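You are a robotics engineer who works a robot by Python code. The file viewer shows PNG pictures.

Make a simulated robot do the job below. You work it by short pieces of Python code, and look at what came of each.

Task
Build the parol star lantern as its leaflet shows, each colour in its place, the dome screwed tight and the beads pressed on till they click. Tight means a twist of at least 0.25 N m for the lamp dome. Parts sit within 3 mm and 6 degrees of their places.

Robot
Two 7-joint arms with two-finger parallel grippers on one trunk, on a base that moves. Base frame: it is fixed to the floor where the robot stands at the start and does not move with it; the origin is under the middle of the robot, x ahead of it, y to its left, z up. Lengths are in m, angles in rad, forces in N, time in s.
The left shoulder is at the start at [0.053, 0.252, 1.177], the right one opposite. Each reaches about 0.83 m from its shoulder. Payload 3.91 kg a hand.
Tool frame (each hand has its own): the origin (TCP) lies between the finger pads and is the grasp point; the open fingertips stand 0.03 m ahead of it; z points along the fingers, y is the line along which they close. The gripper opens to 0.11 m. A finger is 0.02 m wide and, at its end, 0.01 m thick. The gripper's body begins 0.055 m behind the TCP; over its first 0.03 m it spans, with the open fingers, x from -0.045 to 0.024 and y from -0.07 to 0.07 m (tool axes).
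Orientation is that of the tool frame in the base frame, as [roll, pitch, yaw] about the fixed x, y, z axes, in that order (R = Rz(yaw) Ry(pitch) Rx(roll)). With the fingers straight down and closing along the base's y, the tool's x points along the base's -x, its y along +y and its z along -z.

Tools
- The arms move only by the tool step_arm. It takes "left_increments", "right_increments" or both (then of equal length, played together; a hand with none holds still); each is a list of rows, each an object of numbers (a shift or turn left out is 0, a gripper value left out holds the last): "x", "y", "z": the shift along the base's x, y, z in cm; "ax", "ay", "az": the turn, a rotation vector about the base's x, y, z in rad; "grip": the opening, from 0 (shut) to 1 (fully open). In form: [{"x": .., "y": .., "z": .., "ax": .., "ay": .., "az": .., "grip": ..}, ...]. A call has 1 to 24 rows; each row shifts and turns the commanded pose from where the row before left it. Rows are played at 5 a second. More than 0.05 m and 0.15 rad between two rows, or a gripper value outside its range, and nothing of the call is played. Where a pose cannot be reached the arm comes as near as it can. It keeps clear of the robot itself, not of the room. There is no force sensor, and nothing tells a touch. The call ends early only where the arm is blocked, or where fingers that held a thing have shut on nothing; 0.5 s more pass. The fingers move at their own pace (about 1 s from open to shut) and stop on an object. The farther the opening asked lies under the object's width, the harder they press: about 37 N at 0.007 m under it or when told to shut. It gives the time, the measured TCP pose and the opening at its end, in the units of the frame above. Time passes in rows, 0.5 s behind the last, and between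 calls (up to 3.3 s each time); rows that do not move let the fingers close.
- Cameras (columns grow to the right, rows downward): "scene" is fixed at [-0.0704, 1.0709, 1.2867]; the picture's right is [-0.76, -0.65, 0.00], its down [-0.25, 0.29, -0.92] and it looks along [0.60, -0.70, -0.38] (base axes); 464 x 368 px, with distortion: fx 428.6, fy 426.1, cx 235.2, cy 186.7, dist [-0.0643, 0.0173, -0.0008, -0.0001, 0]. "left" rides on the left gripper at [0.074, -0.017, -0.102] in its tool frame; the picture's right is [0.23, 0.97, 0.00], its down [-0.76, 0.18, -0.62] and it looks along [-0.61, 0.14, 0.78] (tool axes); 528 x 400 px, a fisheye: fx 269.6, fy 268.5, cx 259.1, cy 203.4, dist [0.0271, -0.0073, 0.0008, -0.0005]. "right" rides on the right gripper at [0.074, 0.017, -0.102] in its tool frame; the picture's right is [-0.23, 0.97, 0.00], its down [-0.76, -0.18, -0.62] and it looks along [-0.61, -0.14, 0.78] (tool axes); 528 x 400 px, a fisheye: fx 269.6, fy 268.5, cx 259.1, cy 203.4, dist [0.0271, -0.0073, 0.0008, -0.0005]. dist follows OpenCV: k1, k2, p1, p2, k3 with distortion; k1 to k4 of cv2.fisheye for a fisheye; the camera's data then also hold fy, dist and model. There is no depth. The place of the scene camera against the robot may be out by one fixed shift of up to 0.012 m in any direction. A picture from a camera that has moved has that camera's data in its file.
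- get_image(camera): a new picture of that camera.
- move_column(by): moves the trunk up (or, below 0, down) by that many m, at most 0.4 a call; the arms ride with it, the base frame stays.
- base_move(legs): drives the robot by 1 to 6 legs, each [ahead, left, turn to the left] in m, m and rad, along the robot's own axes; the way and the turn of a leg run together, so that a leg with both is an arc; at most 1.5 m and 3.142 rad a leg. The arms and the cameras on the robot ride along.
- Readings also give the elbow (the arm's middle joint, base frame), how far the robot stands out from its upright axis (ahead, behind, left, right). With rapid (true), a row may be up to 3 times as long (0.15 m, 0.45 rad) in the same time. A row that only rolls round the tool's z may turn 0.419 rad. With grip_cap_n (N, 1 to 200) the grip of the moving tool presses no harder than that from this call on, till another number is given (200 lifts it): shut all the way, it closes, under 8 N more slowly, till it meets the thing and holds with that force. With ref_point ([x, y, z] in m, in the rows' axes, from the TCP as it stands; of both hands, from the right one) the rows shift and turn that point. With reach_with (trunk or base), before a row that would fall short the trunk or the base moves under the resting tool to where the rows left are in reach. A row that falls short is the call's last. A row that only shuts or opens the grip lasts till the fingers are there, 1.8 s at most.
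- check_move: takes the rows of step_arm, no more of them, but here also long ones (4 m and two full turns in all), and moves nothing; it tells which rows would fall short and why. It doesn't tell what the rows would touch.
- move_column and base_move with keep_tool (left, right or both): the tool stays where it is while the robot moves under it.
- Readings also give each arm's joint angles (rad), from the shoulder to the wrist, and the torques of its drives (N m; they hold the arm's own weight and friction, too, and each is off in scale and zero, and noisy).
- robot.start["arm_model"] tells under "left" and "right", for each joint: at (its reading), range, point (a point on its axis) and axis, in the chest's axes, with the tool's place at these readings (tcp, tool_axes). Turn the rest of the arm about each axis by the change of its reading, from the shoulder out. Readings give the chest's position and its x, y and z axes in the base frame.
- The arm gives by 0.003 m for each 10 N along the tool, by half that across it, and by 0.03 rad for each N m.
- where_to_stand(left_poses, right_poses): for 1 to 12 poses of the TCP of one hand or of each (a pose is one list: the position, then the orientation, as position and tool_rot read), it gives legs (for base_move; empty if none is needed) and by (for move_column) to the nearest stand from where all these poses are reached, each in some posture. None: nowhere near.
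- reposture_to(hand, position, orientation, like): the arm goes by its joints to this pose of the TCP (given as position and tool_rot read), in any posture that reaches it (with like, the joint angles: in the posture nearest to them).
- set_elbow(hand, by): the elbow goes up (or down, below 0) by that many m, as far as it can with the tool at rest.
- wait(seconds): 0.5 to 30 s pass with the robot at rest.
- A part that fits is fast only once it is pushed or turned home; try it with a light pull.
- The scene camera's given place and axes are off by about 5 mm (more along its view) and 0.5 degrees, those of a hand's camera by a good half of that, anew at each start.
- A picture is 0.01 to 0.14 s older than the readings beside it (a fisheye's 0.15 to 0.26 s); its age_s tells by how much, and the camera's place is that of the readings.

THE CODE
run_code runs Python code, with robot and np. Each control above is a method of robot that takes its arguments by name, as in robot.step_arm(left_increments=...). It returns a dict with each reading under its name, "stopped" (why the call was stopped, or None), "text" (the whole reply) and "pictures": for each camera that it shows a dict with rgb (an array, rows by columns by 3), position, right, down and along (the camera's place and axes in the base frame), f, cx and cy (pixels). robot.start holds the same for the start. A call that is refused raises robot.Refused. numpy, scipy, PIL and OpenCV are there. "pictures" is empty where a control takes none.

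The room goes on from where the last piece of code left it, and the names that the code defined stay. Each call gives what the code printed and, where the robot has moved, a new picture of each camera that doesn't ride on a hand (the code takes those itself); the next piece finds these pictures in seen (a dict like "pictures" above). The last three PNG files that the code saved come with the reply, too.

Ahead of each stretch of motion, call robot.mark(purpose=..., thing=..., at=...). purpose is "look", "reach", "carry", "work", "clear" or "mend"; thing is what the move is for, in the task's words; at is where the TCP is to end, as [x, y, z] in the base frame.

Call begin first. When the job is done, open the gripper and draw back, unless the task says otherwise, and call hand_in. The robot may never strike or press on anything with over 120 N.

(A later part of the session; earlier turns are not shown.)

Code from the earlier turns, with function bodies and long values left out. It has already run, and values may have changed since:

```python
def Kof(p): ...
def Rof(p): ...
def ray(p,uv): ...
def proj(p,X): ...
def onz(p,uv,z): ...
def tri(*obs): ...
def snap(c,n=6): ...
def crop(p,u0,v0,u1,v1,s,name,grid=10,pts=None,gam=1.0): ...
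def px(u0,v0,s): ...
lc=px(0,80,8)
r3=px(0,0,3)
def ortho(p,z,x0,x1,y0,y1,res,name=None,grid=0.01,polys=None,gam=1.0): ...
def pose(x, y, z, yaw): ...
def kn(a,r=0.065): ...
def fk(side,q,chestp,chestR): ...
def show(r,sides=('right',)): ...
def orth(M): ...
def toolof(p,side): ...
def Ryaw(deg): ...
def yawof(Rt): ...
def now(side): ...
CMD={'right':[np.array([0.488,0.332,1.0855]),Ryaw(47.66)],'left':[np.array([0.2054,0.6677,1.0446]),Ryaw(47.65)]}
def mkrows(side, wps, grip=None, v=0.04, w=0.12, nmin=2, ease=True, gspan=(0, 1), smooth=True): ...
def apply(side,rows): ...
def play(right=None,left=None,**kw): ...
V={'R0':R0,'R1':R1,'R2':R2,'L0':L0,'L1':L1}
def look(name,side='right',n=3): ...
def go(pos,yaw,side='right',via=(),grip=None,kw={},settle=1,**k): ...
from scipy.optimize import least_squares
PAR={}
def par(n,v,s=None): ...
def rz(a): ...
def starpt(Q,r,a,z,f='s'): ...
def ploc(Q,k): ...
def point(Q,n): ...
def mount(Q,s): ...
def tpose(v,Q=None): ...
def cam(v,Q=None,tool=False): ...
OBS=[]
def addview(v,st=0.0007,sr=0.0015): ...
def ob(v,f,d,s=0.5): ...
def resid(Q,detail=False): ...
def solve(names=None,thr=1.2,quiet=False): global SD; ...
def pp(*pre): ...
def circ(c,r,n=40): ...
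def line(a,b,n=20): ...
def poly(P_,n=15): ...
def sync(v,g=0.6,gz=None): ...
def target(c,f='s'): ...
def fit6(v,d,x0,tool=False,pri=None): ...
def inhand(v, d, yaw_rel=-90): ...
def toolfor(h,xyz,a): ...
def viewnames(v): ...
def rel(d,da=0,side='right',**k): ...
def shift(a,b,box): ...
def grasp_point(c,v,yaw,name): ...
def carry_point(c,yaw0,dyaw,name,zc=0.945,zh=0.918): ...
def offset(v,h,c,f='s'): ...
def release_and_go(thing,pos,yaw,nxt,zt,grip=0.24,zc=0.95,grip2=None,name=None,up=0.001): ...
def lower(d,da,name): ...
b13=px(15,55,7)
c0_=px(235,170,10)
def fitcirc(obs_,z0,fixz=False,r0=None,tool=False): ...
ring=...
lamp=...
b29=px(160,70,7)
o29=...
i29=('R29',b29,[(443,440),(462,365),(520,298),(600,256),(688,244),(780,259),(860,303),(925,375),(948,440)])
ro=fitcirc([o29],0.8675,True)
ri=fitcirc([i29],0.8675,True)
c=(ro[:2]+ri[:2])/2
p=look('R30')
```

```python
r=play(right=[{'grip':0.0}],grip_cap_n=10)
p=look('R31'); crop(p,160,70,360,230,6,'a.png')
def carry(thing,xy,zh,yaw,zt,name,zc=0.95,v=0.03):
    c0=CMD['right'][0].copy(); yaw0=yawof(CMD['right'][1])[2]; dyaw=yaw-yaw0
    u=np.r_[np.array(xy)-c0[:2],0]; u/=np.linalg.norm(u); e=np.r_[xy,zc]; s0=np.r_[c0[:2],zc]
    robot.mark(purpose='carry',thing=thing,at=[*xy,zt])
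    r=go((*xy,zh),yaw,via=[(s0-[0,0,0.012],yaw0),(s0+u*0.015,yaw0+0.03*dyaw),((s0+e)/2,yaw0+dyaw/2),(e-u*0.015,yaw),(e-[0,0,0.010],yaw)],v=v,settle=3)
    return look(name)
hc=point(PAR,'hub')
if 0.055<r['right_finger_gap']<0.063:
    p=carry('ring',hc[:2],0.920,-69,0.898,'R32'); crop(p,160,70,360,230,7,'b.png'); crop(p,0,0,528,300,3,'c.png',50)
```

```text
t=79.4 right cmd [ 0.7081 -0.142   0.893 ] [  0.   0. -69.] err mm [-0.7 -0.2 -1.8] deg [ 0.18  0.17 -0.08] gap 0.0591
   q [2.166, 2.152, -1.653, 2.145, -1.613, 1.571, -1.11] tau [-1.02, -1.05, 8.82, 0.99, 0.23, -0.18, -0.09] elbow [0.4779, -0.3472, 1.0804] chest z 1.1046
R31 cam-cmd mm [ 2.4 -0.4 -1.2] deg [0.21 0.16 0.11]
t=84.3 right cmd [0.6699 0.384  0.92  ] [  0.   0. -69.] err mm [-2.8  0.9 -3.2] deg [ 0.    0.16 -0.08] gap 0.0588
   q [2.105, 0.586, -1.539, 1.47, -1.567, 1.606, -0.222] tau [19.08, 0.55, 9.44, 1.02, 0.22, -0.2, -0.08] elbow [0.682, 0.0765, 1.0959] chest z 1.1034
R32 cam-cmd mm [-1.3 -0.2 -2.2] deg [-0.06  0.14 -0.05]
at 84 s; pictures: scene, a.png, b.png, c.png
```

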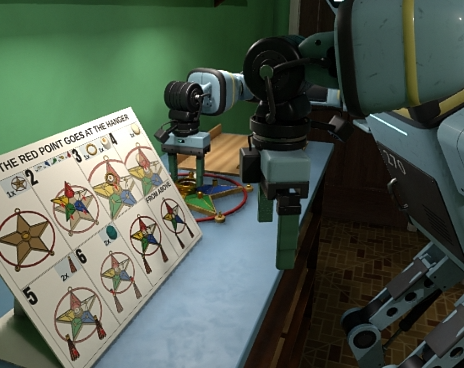

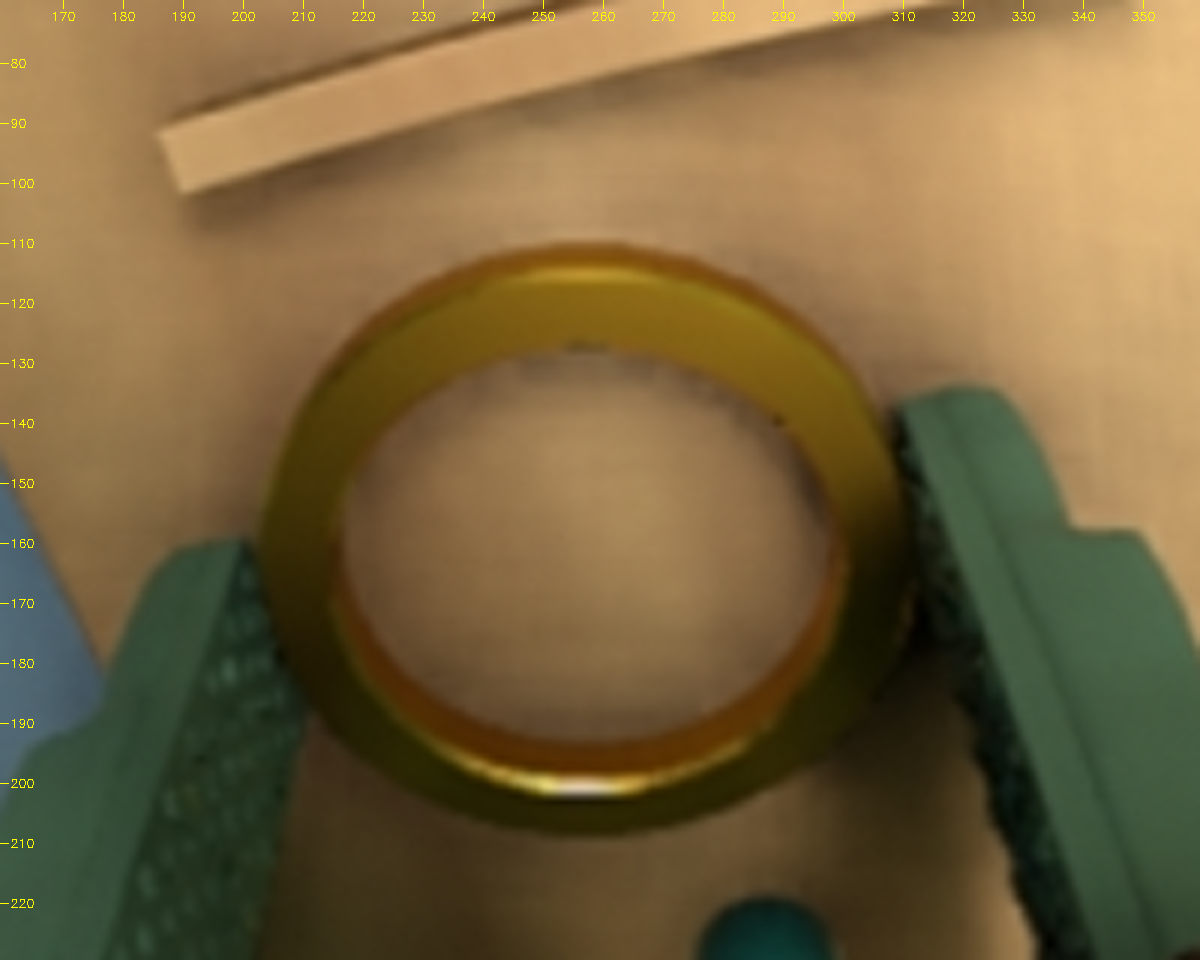

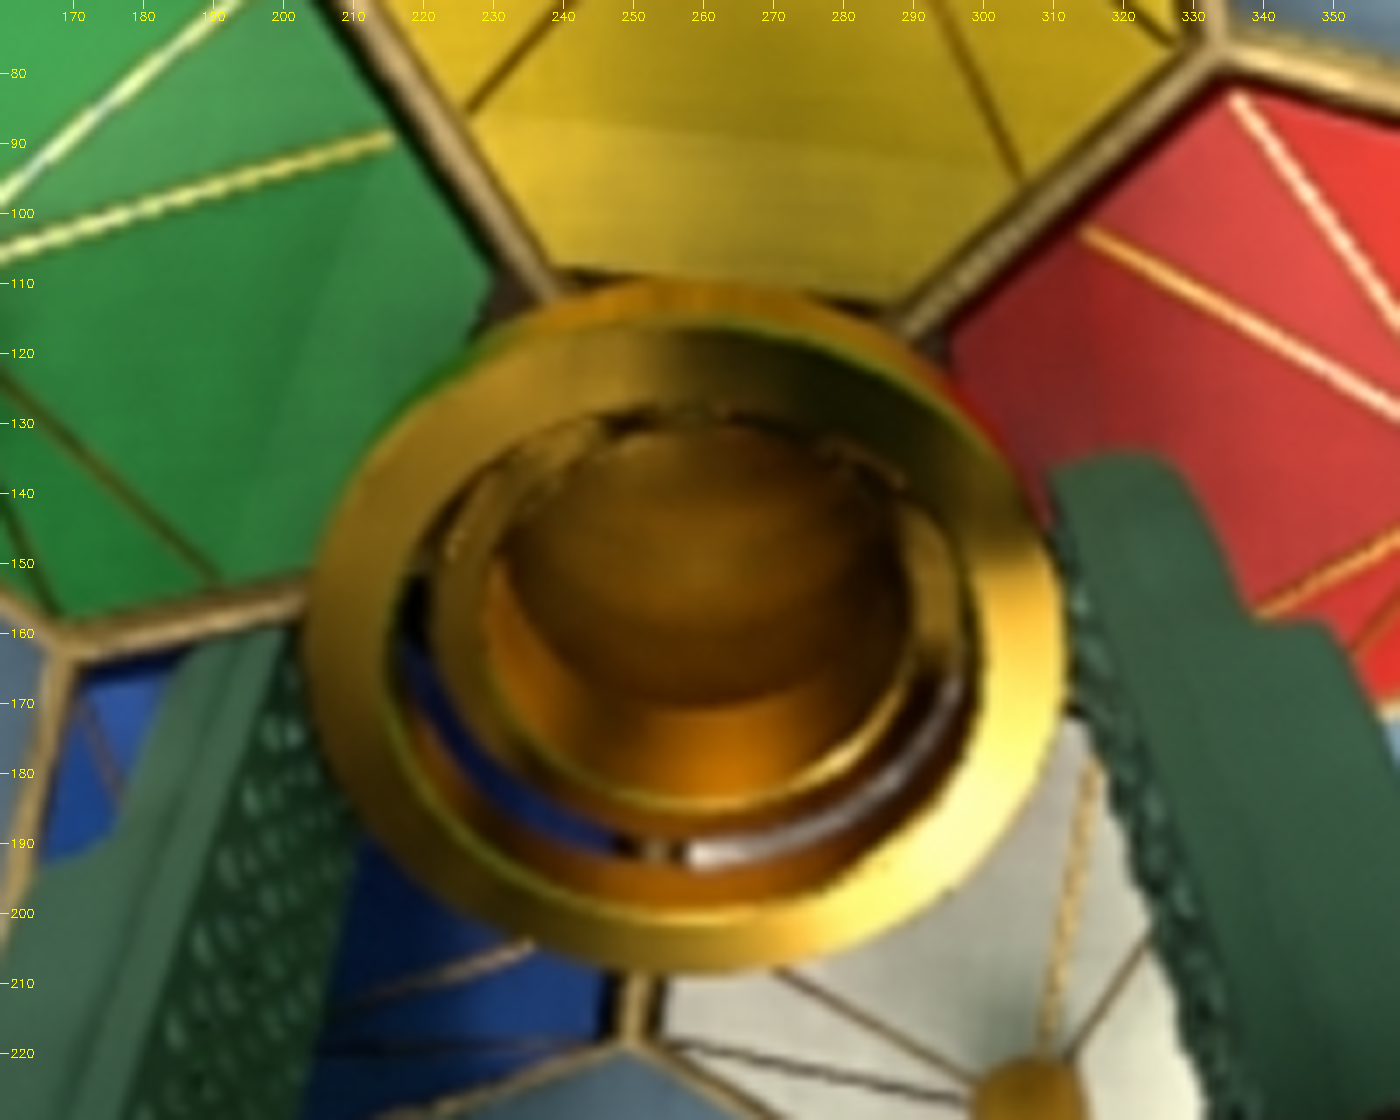

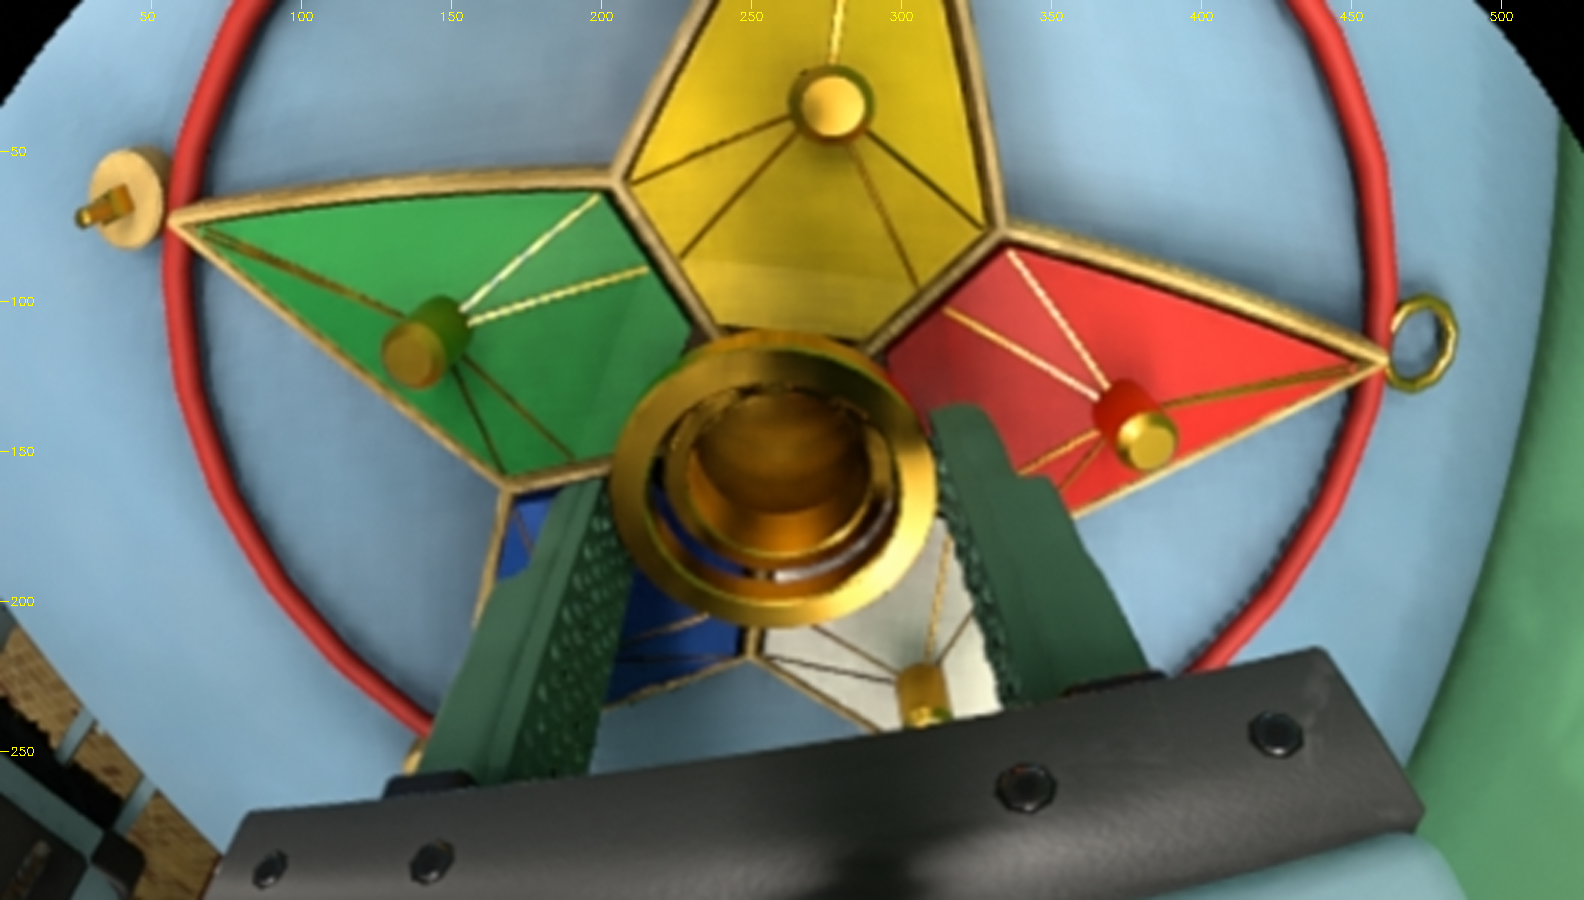

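```python
ob('R32',b29,{'in.RY':(1217,59),'in.GB':(59,652),'in.BW':(632,1040)},0.5)
ob('R32',r3,{'in.YG':(616,184),'tip.G':(168,222),'tip.R':(1388,361),'post.G':(125,200),'pin.G':(82,218)},0.6)
solve(thr=1.7); pp('right','s','R32','z')
t,Rt=tpose('R32'); dz=t[2]-tpose('R31')[0][2]; print(t,dz)
a=fitcirc([('R32',b29,[(302,650),(325,760),(400,870),(520,945),(685,976),(850,945),(970,870),(1040,770),(1068,650),(320,560)])],0.867+dz,True)
b=fitcirc([('R32',b29,[(402,640),(420,720),(480,800),(570,850),(690,869),(800,850),(890,795),(955,700)])],0.862+dz,True)
hh=fitcirc([('R32',b29,[(430,620),(455,720),(520,790),(600,828),(700,842),(800,822),(880,770),(940,690),(960,600),(440,550)])],PAR['zh']-0.0005,True)
print(point(PAR,'hub'))
```

```text
rms px 0.4900792497883692
[(('R15', 'in.RY'), array([-1.7,  0.6])), (('R0', 'finger-11'), array([-0.3,  1.7]))]
righttx=-0.5(0.4); rightrx=-0.20d(0.08); rightty=0.7(0.2); rightry=0.05d(0.06); righttz=1.0(0.8); rightrz=-0.13d(0.06); sx=669.9(0.3); sy=383.9(0.3); sa=19.07d(0.07); zr=866.3(0.8); zp=861.5(0.9); zpin=877.2(0.9); zh=882.7(0.9); ze=867.7(0.9); zk=892.6(0.9); R32tx=0.5(0.3); R32rx=0.01d(0.08); R32ty=0.2(0.4); R32ry=-0.00d(0.08); R32tz=0.1(0.4); R32rz=0.04d(0.07)
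[0.6691 0.384  0.9179] 0.026096374987197413
circle [0.6689 0.3837 0.8931 0.0299] rms mm 0.12
circle [0.6686 0.3844 0.8881 0.0227] rms mm 0.14
circle [0.6696 0.3825 0.8822 0.022 ] rms mm 0.22
[0.6699 0.3839 0.8827]
at 84 s; pictures: none, as the robot has not moved
```

```python
c0=CMD['right'][0].copy(); R_=CMD['right'][1]
r=go(c0+[0.0011,-0.0007,-0.008],R_,via=[(c0+[0.0011,-0.0007,-0.002],R_)],v=0.003,settle=2)
p=look('R33'); crop(p,160,70,360,230,6,'a.png')
```

```text
t=85.6 right cmd [0.671  0.3833 0.912 ] [  0.   0. -69.] err mm [-1.   0.5 -1.6] deg [ 0.    0.16 -0.08] gap 0.0588
   q [2.094, 0.59, -1.543, 1.468, -1.576, 1.595, -0.225] tau [19.2, -0.38, 9.41, 0.93, 0.21, -0.17, -0.1] elbow [0.6819, 0.0736, 1.0927] chest z 1.1033
R33 cam-cmd mm [ 0.6 -0.2 -1.9] deg [-0.02  0.02 -0.08]
at 86 s; pictures: scene, a.png
```

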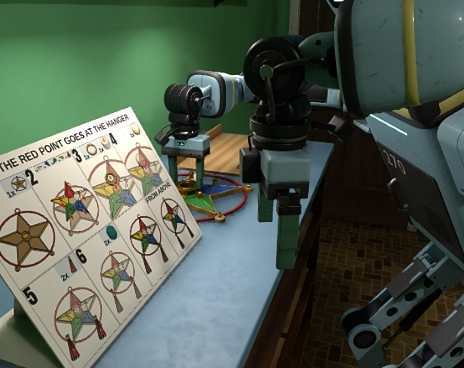

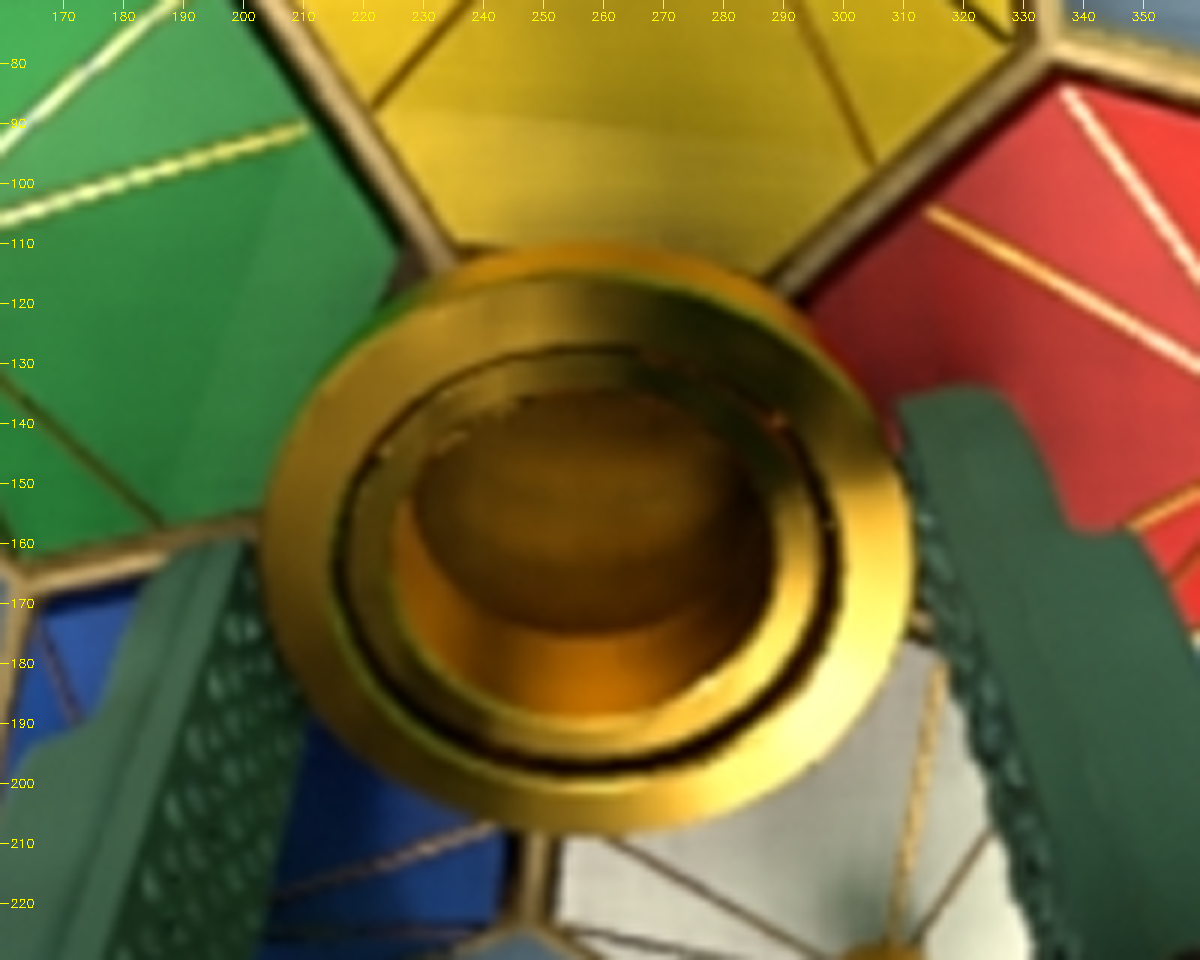

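```python
r=rel([-0.0003,0,-0.0113],v=0.005,settle=2)
p=look('R34'); crop(p,160,70,360,230,6,'a.png')
l2=fitcirc([('R29',r3,[(1191,520),(1205,556),(1242,569),(1290,549),(1320,500),(1312,457),(1275,438),(1230,451),(1201,483)]),('R13b',b13,[(524,1155),(545,1108),(595,1092),(670,1115),(730,1170),(756,1235),(735,1278),(690,1292),(610,1272),(550,1218)])],0.886)
```

```text
t=86.9 right cmd [0.6707 0.3833 0.9007] [  0.   0. -69.] err mm [-0.4  1.8 -3.1] deg [ 0.    0.16 -0.08] gap 0.0588
   q [2.075, 0.586, -1.55, 1.464, -1.59, 1.576, -0.227] tau [18.84, 0.61, 9.46, 0.88, 0.22, -0.17, -0.07] elbow [0.6832, 0.0779, 1.0873] chest z 1.1034
R34 cam-cmd mm [ 1.3  0.9 -0.9] deg [-0.03  0.16  0.01]
circle [ 0.8114 -0.1339  0.8872  0.0166] rms mm 0.34
at 87 s; pictures: scene, a.png
```

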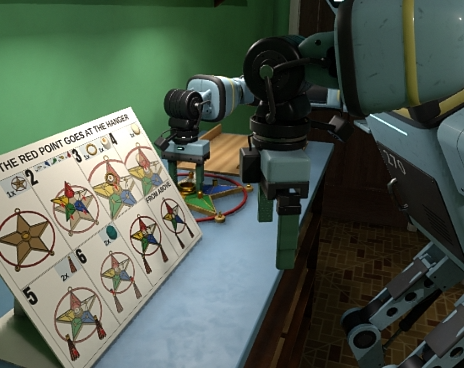

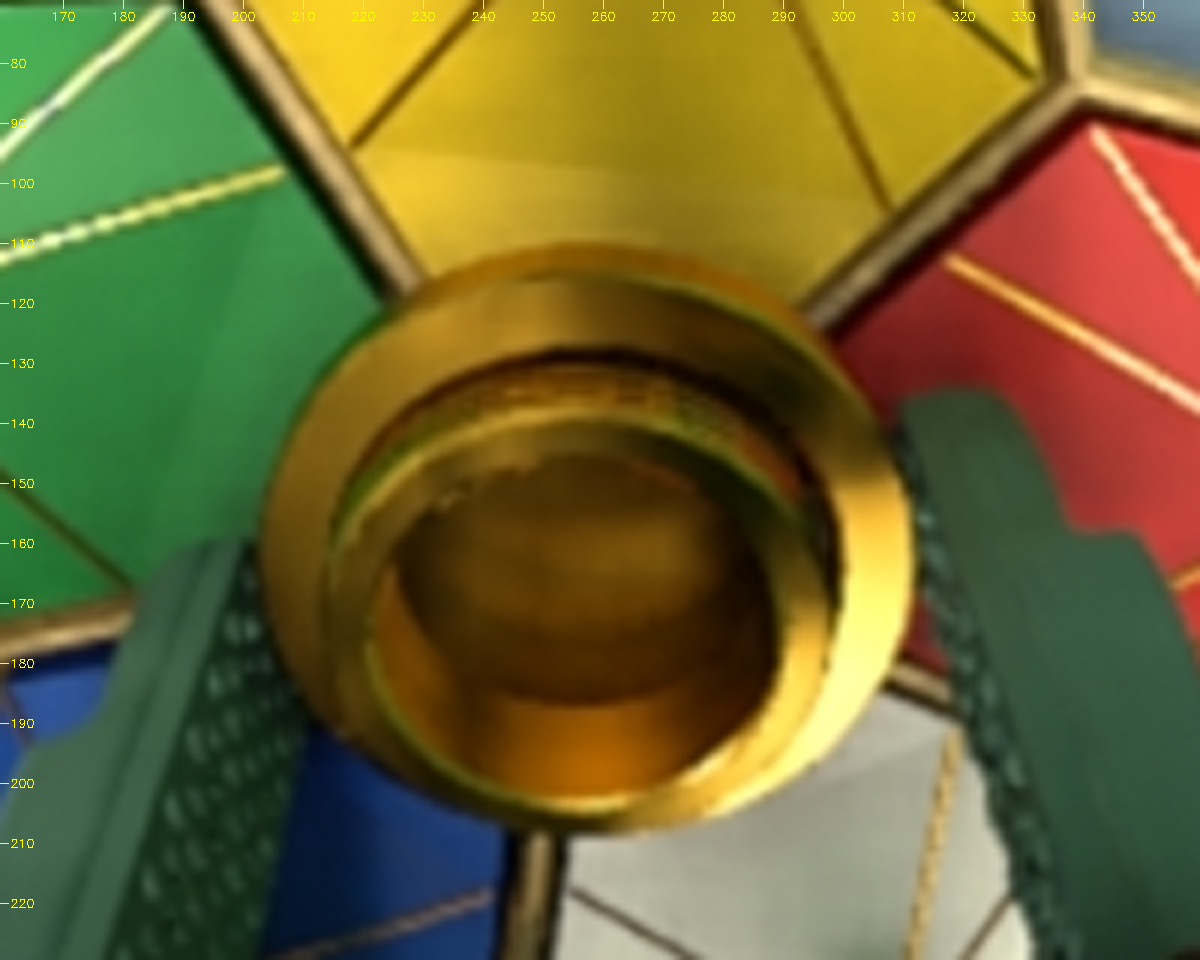

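```python
p=release_and_go('ring',(l2[0],l2[1],0.933),5,'lamp',0.910,name='R35',grip=0.60,grip2=0.44,up=-0.0005); crop(p,0,0,528,300,3,'a.png',50); crop(p,160,70,360,230,7,'b.png')
```

```text
t=87.7 right cmd [0.6707 0.3833 0.9002] [  0.   0. -69.] err mm [-0.4  1.7 -2.5] deg [ 0.    0.16 -0.08] gap 0.0658
   q [2.075, 0.588, -1.55, 1.464, -1.59, 1.576, -0.227] tau [18.69, 0.01, 9.32, 0.85, 0.21, -0.2, -0.09] elbow [0.6832, 0.0779, 1.0873] chest z 1.1033
t=91.8 right cmd [ 0.8114 -0.1339  0.933 ] [0. 0. 5.] err mm [-0.9  0.7 -2.7] deg [-0.02 -0.12 -0.1 ] gap 0.0476
   q [2.154, 1.883, -1.527, 1.758, -1.573, 1.667, -2.522] tau [2.43, -0.67, 9.61, 1.09, 0.2, -0.11, -0.05] elbow [0.5575, -0.3088, 1.091] chest z 1.1036
R35 cam-cmd mm [ 1.  -0.  -2.3] deg [-0.07 -0.25 -0.08]
at 92 s; pictures: scene, a.png, b.png
```

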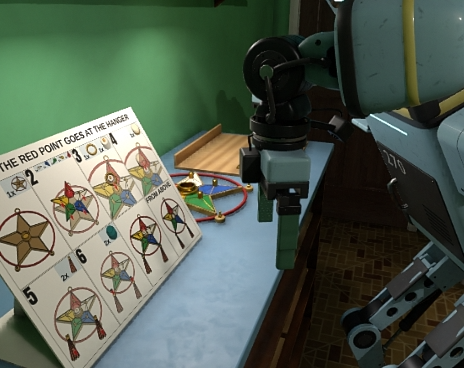

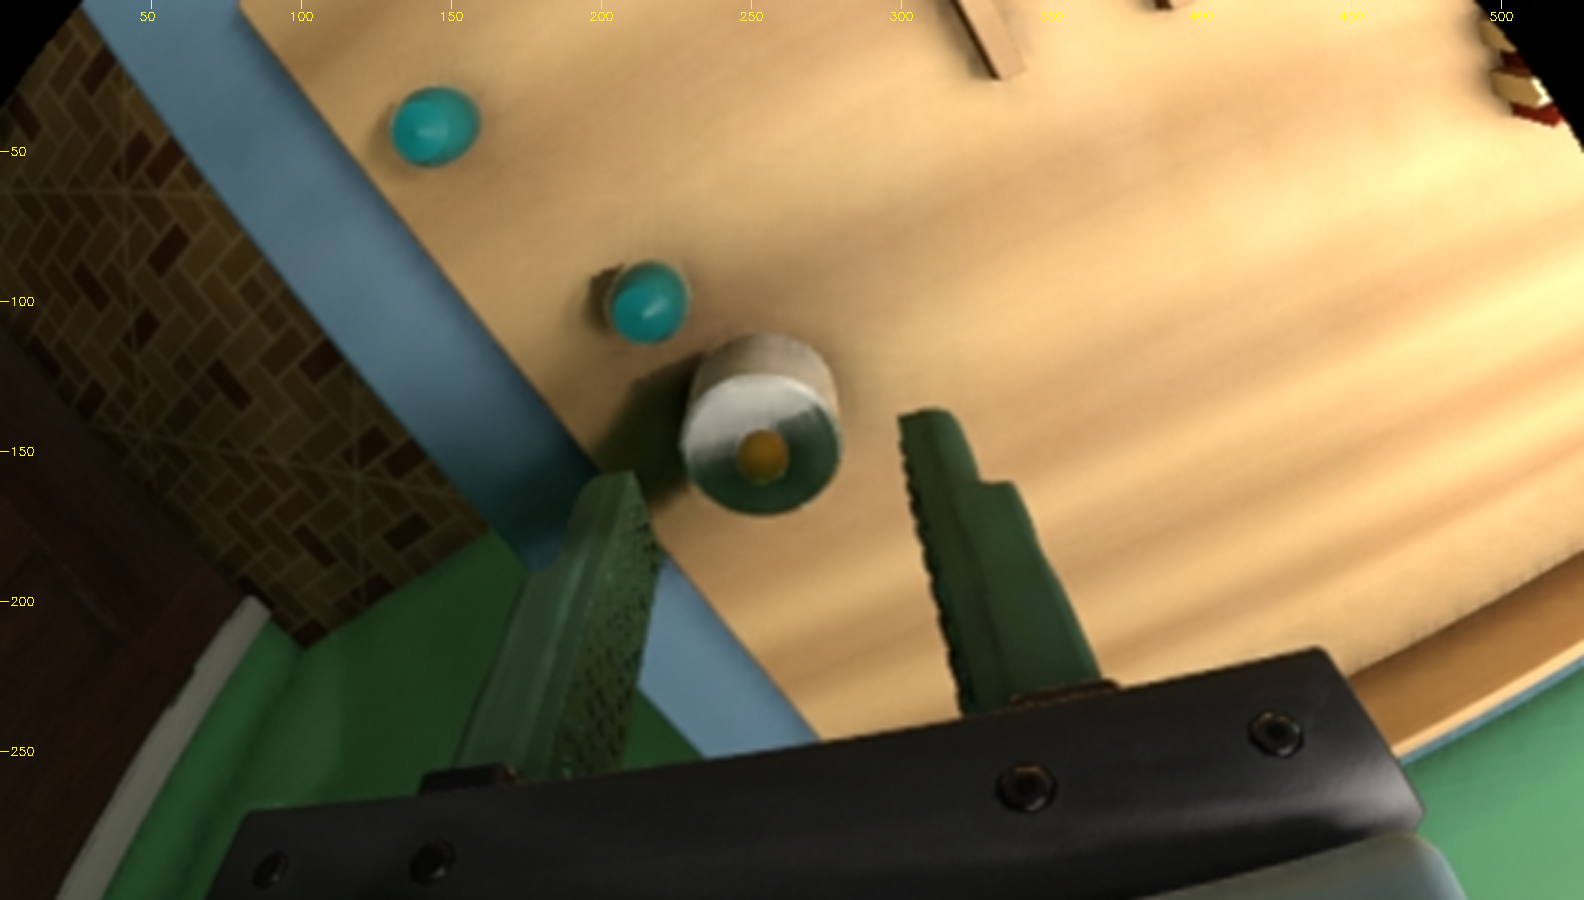

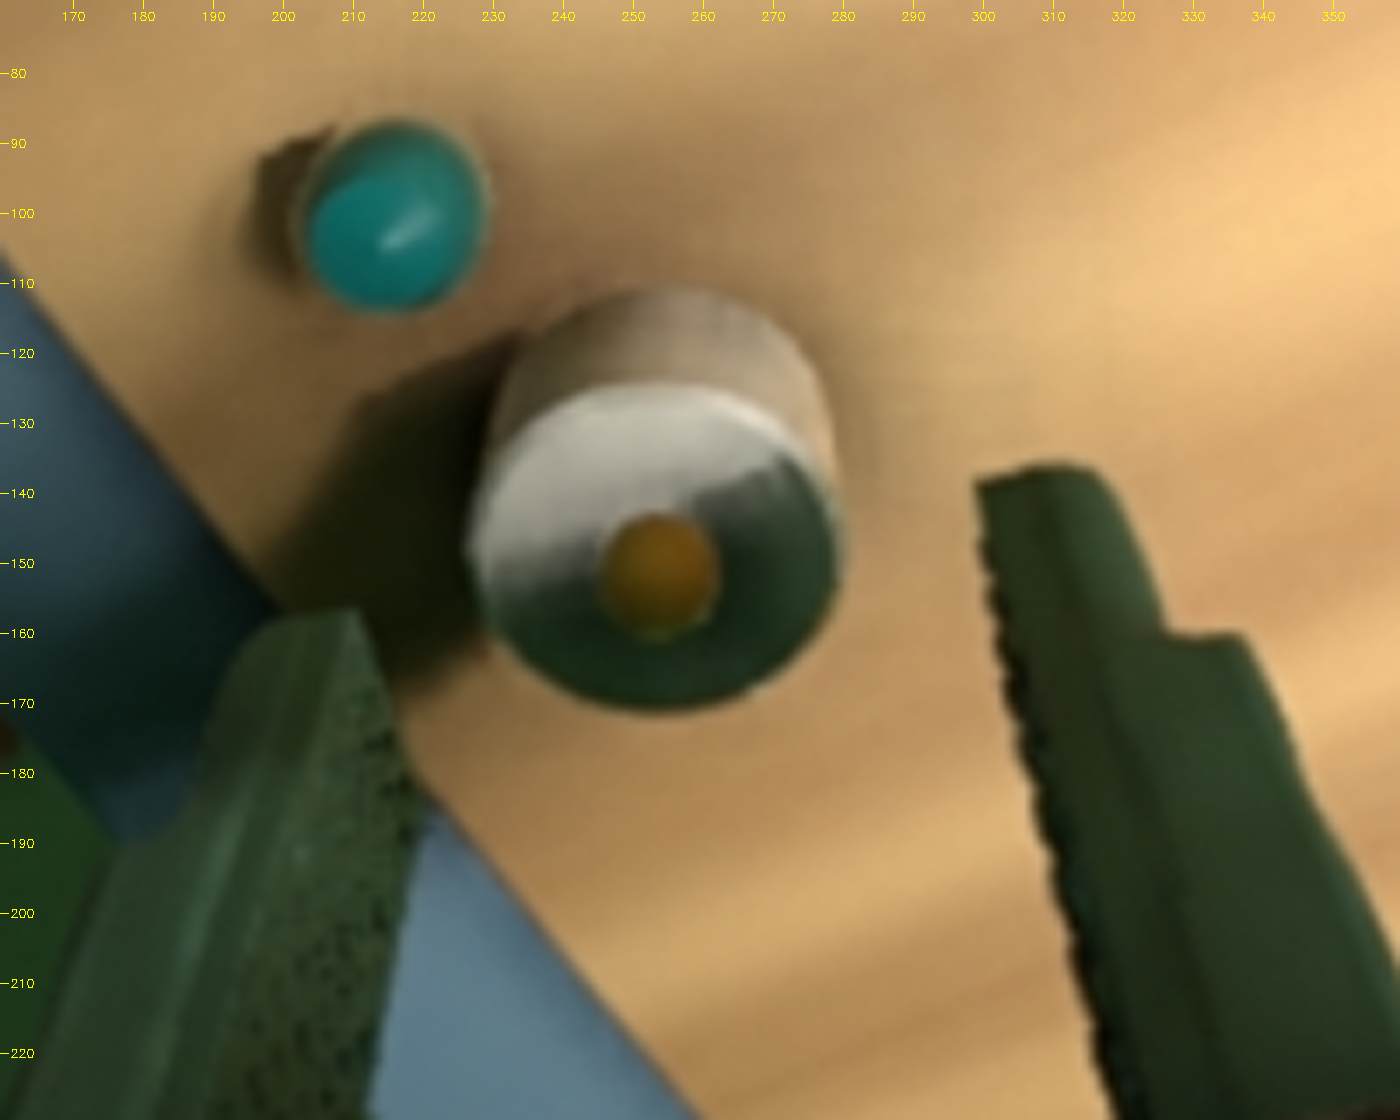

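```python
ob('R35',b29,{'free.flame':(660,574)},0.5); solve(viewnames('R35')+['flamex','flamey','flamez'],quiet=True); pp('R35','flame')
l3=fitcirc([('R35',b29,[(467,545),(490,630),(560,692),(660,717),(755,692),(822,628),(845,545),(815,455),(745,400),(655,380),(560,402),(492,462)])],0.8868,True)
lb=fitcirc([('R35',b29,[(505,385),(560,320),(660,287),(760,315),(820,385)])],0.862,True,l3[3])
# hub floor depth
a=fitcirc([('R32',b29,[(510,585),(560,662),(630,700),(700,709),(780,697),(850,655)])],0.8655,True,0.0175); print(point(PAR,'hub'))
sync('R35',0.8)
rows=mkrows('right',[((l3[0],l3[1],0.9100),Ryaw(5))],v=0.012)+[{'x':0.0},{'grip':0.0}]
r=play(right=rows,grip_cap_n=10); p=look('R36'); crop(p,160,70,360,230,5,'a.png')
hc=point(PAR,'hub')
if 0.029<r['right_finger_gap']<0.035:
    p=carry('lamp',hc[:2],0.937,5,0.914,'R37',zc=0.965); crop(p,160,70,360,230,7,'b.png'); crop(p,0,0,528,300,3,'c.png',50)
```

```text
flamex=811.9(0.4); flamey=-134.7(0.5); flamez=890.2(0.7); R35tx=0.6(0.5); R35rx=0.01d(0.09); R35ty=1.3(0.5); R35ry=-0.01d(0.09); R35tz=0.2(0.7); R35rz=0.00d(0.09)
circle [ 0.8117 -0.1353  0.8868  0.0164] rms mm 0.09
circle [ 0.8123 -0.1351  0.862   0.0164] rms mm 0.06
circle [0.6703 0.3816 0.8655 0.0175] rms mm 0.27
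[0.6699 0.3839 0.8827]
t=94.3 right cmd [ 0.8117 -0.1353  0.91  ] [0. 0. 5.] err mm [-2.6 -0.9 -0.1] deg [-0.21  0.1  -0.1 ] gap 0.032
   q [2.124, 1.894, -1.569, 1.763, -1.576, 1.6, -2.527] tau [2.56, 0.07, 9.39, 0.77, 0.24, -0.16, -0.1] elbow [0.5547, -0.3106, 1.0898] chest z 1.1036
R36 cam-cmd mm [-1.1 -0.3 -0.6] deg [-0.26  0.06 -0.01]
t=99.5 right cmd [0.6699 0.3839 0.937 ] [0. 0. 5.] err mm [-3.5  0.6 -0.5] deg [-0.21  0.1  -0.1 ] gap 0.032
   q [2.112, 0.579, -1.496, 1.464, -1.567, 1.658, -1.51] tau [18.97, 0.41, 9.5, 0.97, 0.27, -0.16, -0.09] elbow [0.6855, 0.0768, 1.0989] chest z 1.1038
R37 cam-cmd mm [-2.4  1.1 -0.5] deg [-0.2   0.02 -0.1 ]
at 100 s; pictures: scene, a.png, b.png, c.png
```

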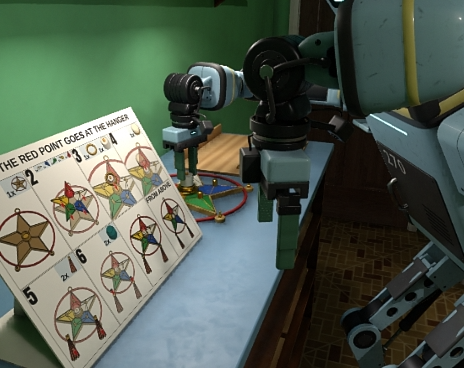

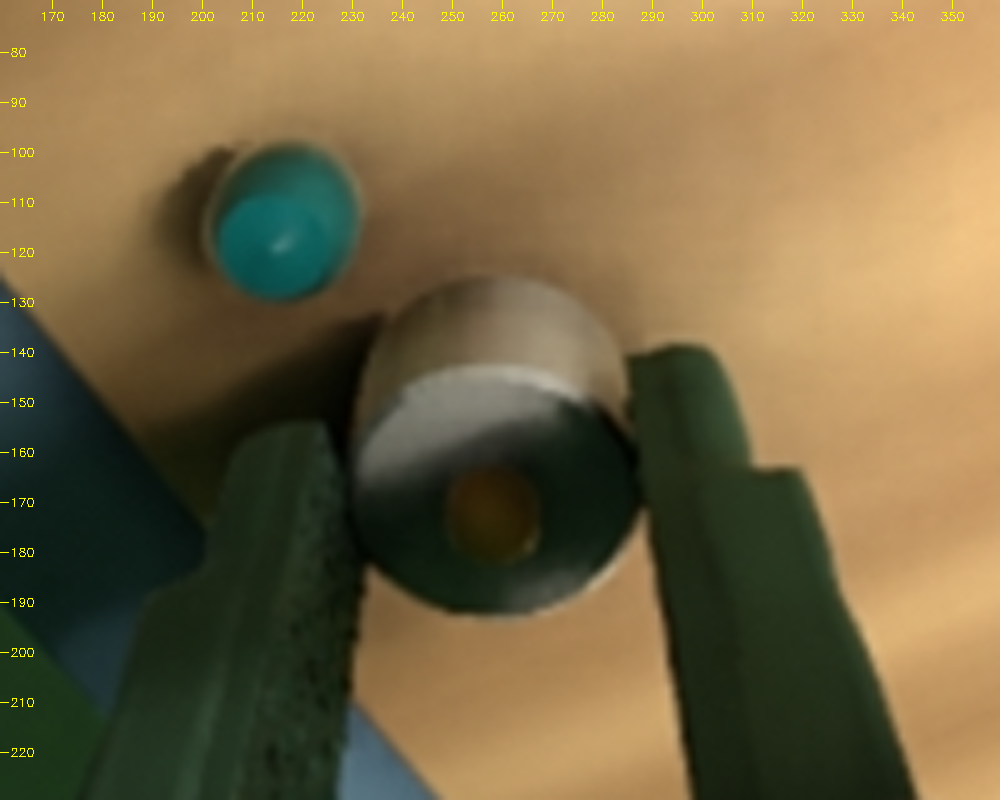

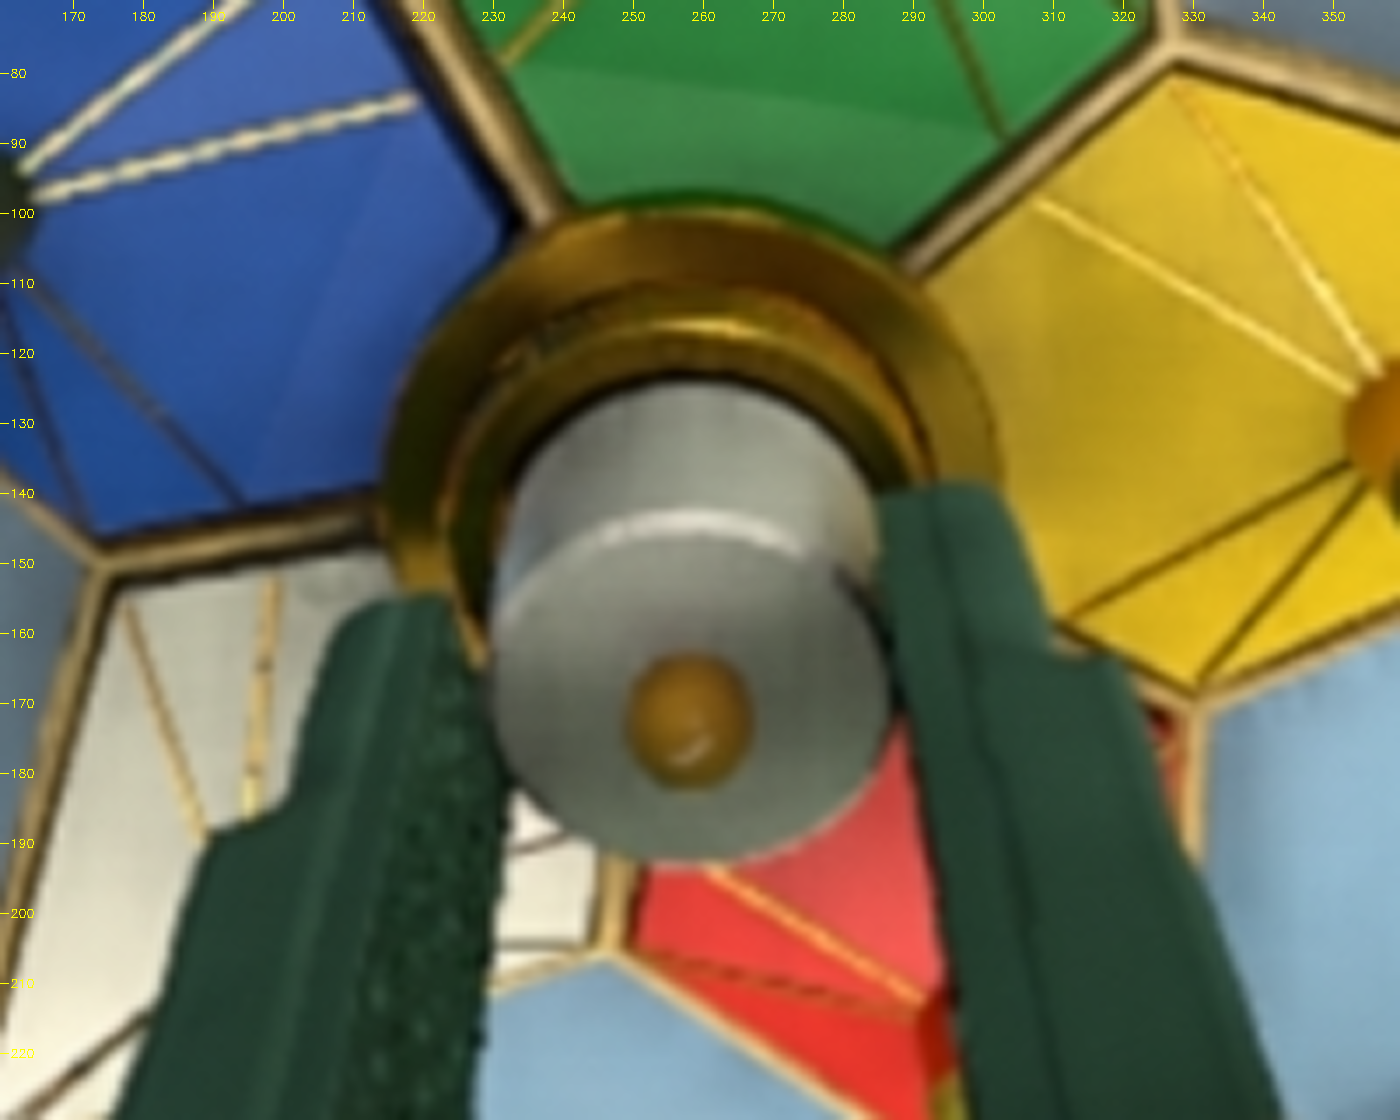

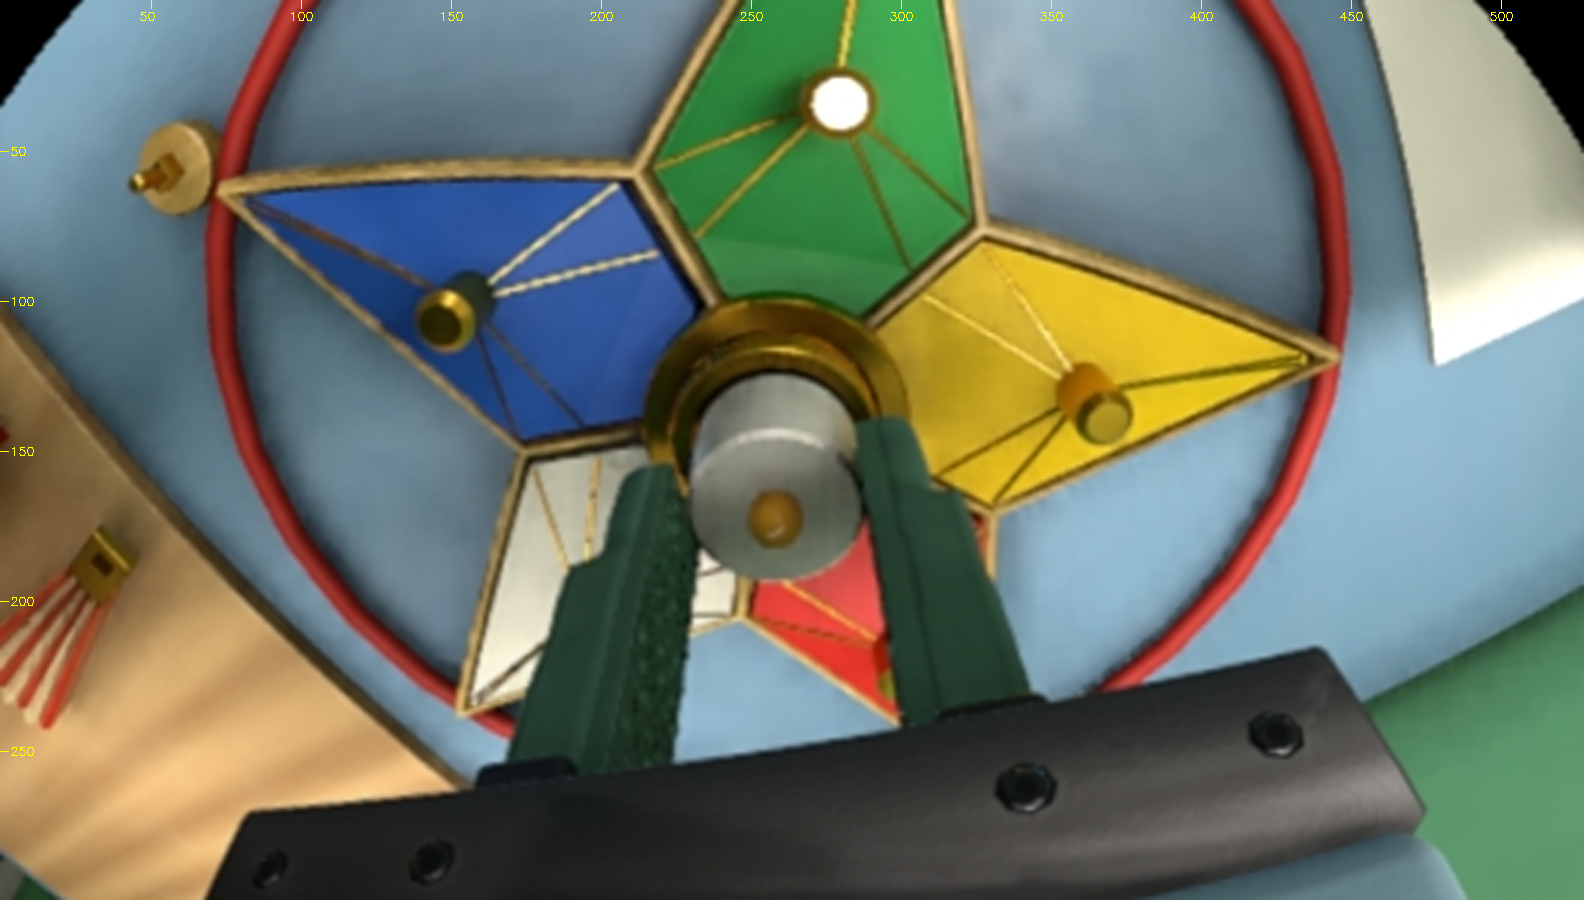

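```python
ob('R37',b29,{'in.YG':(1169,50),'in.BW':(97,566),'in.WR':(613,953),'in.RY':(1200,708)},0.5)
ob('R37',r3,{'in.GB':(638,174),'tip.B':(219,190),'tip.Y':(1340,358),'tip.W':(460,714),'post.B':(176,168),'pin.B':(136,185)},0.6)
solve(viewnames('R37'),thr=1.7); pp('R37')
t,Rt=tpose('R37'); dz=t[2]-tpose('R36')[0][2]; print(t,dz)
a=fitcirc([('R37',b29,[(490,680),(515,775),(590,845),(690,868),(790,845),(865,775),(892,680),(690,512),(560,552),(820,555)])],0.8868+dz,True)
b=fitcirc([('R37',b29,[(512,480),(570,415),(690,380),(800,415),(860,480)])],0.862+dz,True,0.0164)
hh=fitcirc([('R37',b29,[(445,540),(470,450),(560,360),(690,323),(820,365),(900,450)])],PAR['zh']-0.0003,True)
rr=fitcirc([('R37',b29,[(383,520),(400,400),(480,285),(600,215),(700,205),(820,235),(930,305),(990,410),(1002,470)])],0.8735,True)
print(point(PAR,'hub'))
```

```text
rms px 0.4910962935470626
[(('R15', 'in.RY'), array([-1.7,  0.6])), (('R0', 'finger-11'), array([-0.3,  1.7]))]
R37tx=0.2(0.2); R37rx=-0.03d(0.08); R37ty=-0.5(0.2); R37ry=0.03d(0.08); R37tz=-0.1(0.3); R37rz=0.04d(0.06)
[0.6677 0.3845 0.9364] 0.027078914939776433
circle [0.6681 0.3846 0.9139 0.0158] rms mm 0.27
circle [0.6678 0.3841 0.8891 0.0164] rms mm 0.12
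circle [0.671  0.3834 0.8824 0.0219] rms mm 0.19
circle [0.6706 0.3841 0.8735 0.0298] rms mm 0.22
[0.6699 0.3839 0.8827]
at 100 s; pictures: none, as the robot has not moved
```

```python
c0=CMD['right'][0].copy(); R_=CMD['right'][1]
r=go(c0+[0.0018,-0.0006,-0.009],R_,via=[(c0+[0.0018,-0.0006,-0.002],R_)],v=0.003,settle=2)
p=look('R38'); crop(p,160,70,360,230,7,'a.png')
```

```text
t=101.0 right cmd [0.6717 0.3833 0.928 ] [0. 0. 5.] err mm [-3.1  0.6  0. ] deg [-0.28  0.15 -0.21] gap 0.032
   q [2.098, 0.581, -1.501, 1.457, -1.574, 1.646, -1.518] tau [19.3, 0.38, 9.21, 0.04, -0.24, -0.27, -0.09] elbow [0.6813, 0.0785, 1.0958] chest z 1.1038
R38 cam-cmd mm [-1.2  0.8 -0.7] deg [-0.37  0.25 -0.03]
at 101 s; pictures: scene, a.png
```

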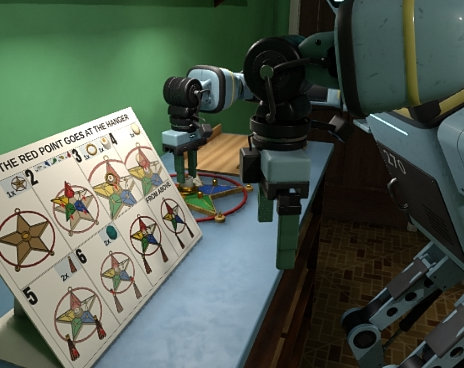

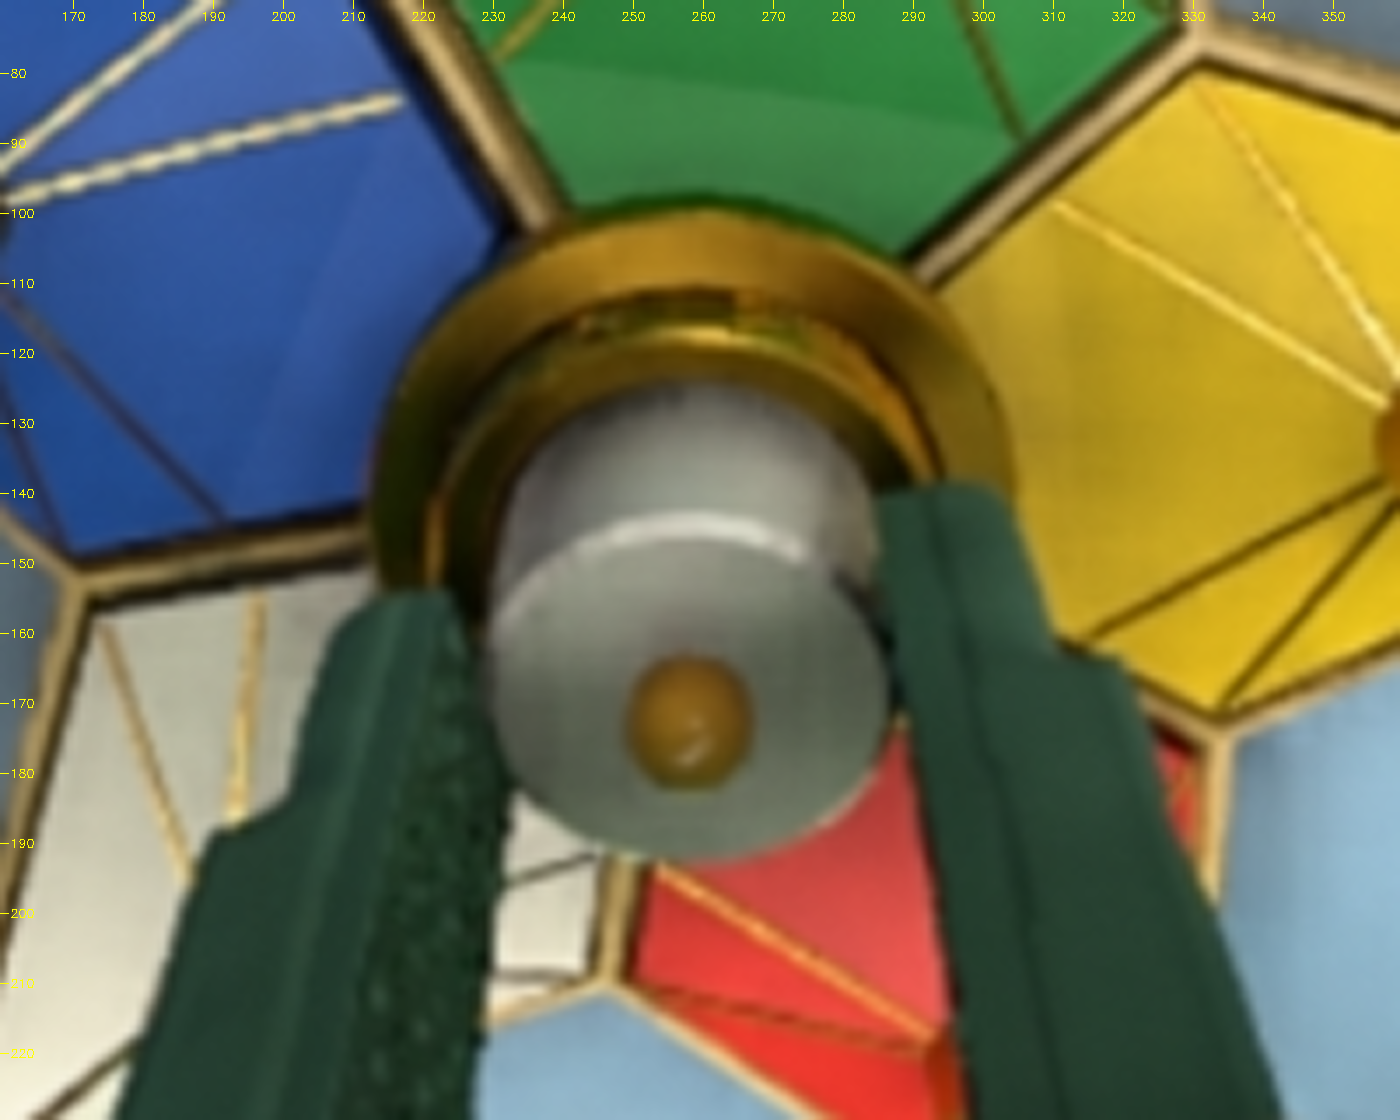

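```python
def loc(v,f,d,s=0.5):
    addview(v,0.0012); ob(v,f,d,s); solve(viewnames(v),quiet=True); t,Rt=tpose(v)
    c=cam(v); print(v,'tool',t,'corr',np.array([PAR[v+'t'+k] for k in 'xyz'])*1000,'res',max(np.abs(proj(c,point(PAR,n))-uv).max() for vv,n,uv,s in OBS if vv==v).round(1)); return t
t=loc('R38',b29,{'in.YG':(1193,44),'in.BW':(73,586),'in.WR':(606,981),'in.RY':(1221,728)})
print(t-tpose('R37')[0])
```

```text
R38 tool [0.6703 0.3845 0.9276] corr [-0.1361  0.4041  0.2417] res 1.4
[ 0.0026  0.     -0.0089]
at 101 s; pictures: none, as the robot has not moved
```

```python
r=rel([-0.0003,-0.0005,-0.0128],v=0.005,settle=2)
p=look('R39'); crop(p,160,70,360,230,6,'a.png')
crop(V['R25'],50,190,170,290,9,'b.png'); crop(V['R3'],0,0,100,100,9,'c.png')
```

```text
t=102.3 right cmd [0.6714 0.3828 0.9152] [0. 0. 5.] err mm [-3.8  1.2  3.2] deg [-0.16  0.16 -0.04] gap 0.0319
   q [2.084, 0.586, -1.504, 1.47, -1.587, 1.628, -1.513] tau [16.27, 1.03, 7.8, 0.49, 0.04, -0.1, -0.11] elbow [0.6823, 0.0756, 1.0906] chest z 1.1038
R39 cam-cmd mm [-2.6  1.   3.6] deg [-0.13  0.1  -0.13]
at 102 s; pictures: scene, a.png, b.png, c.png
```

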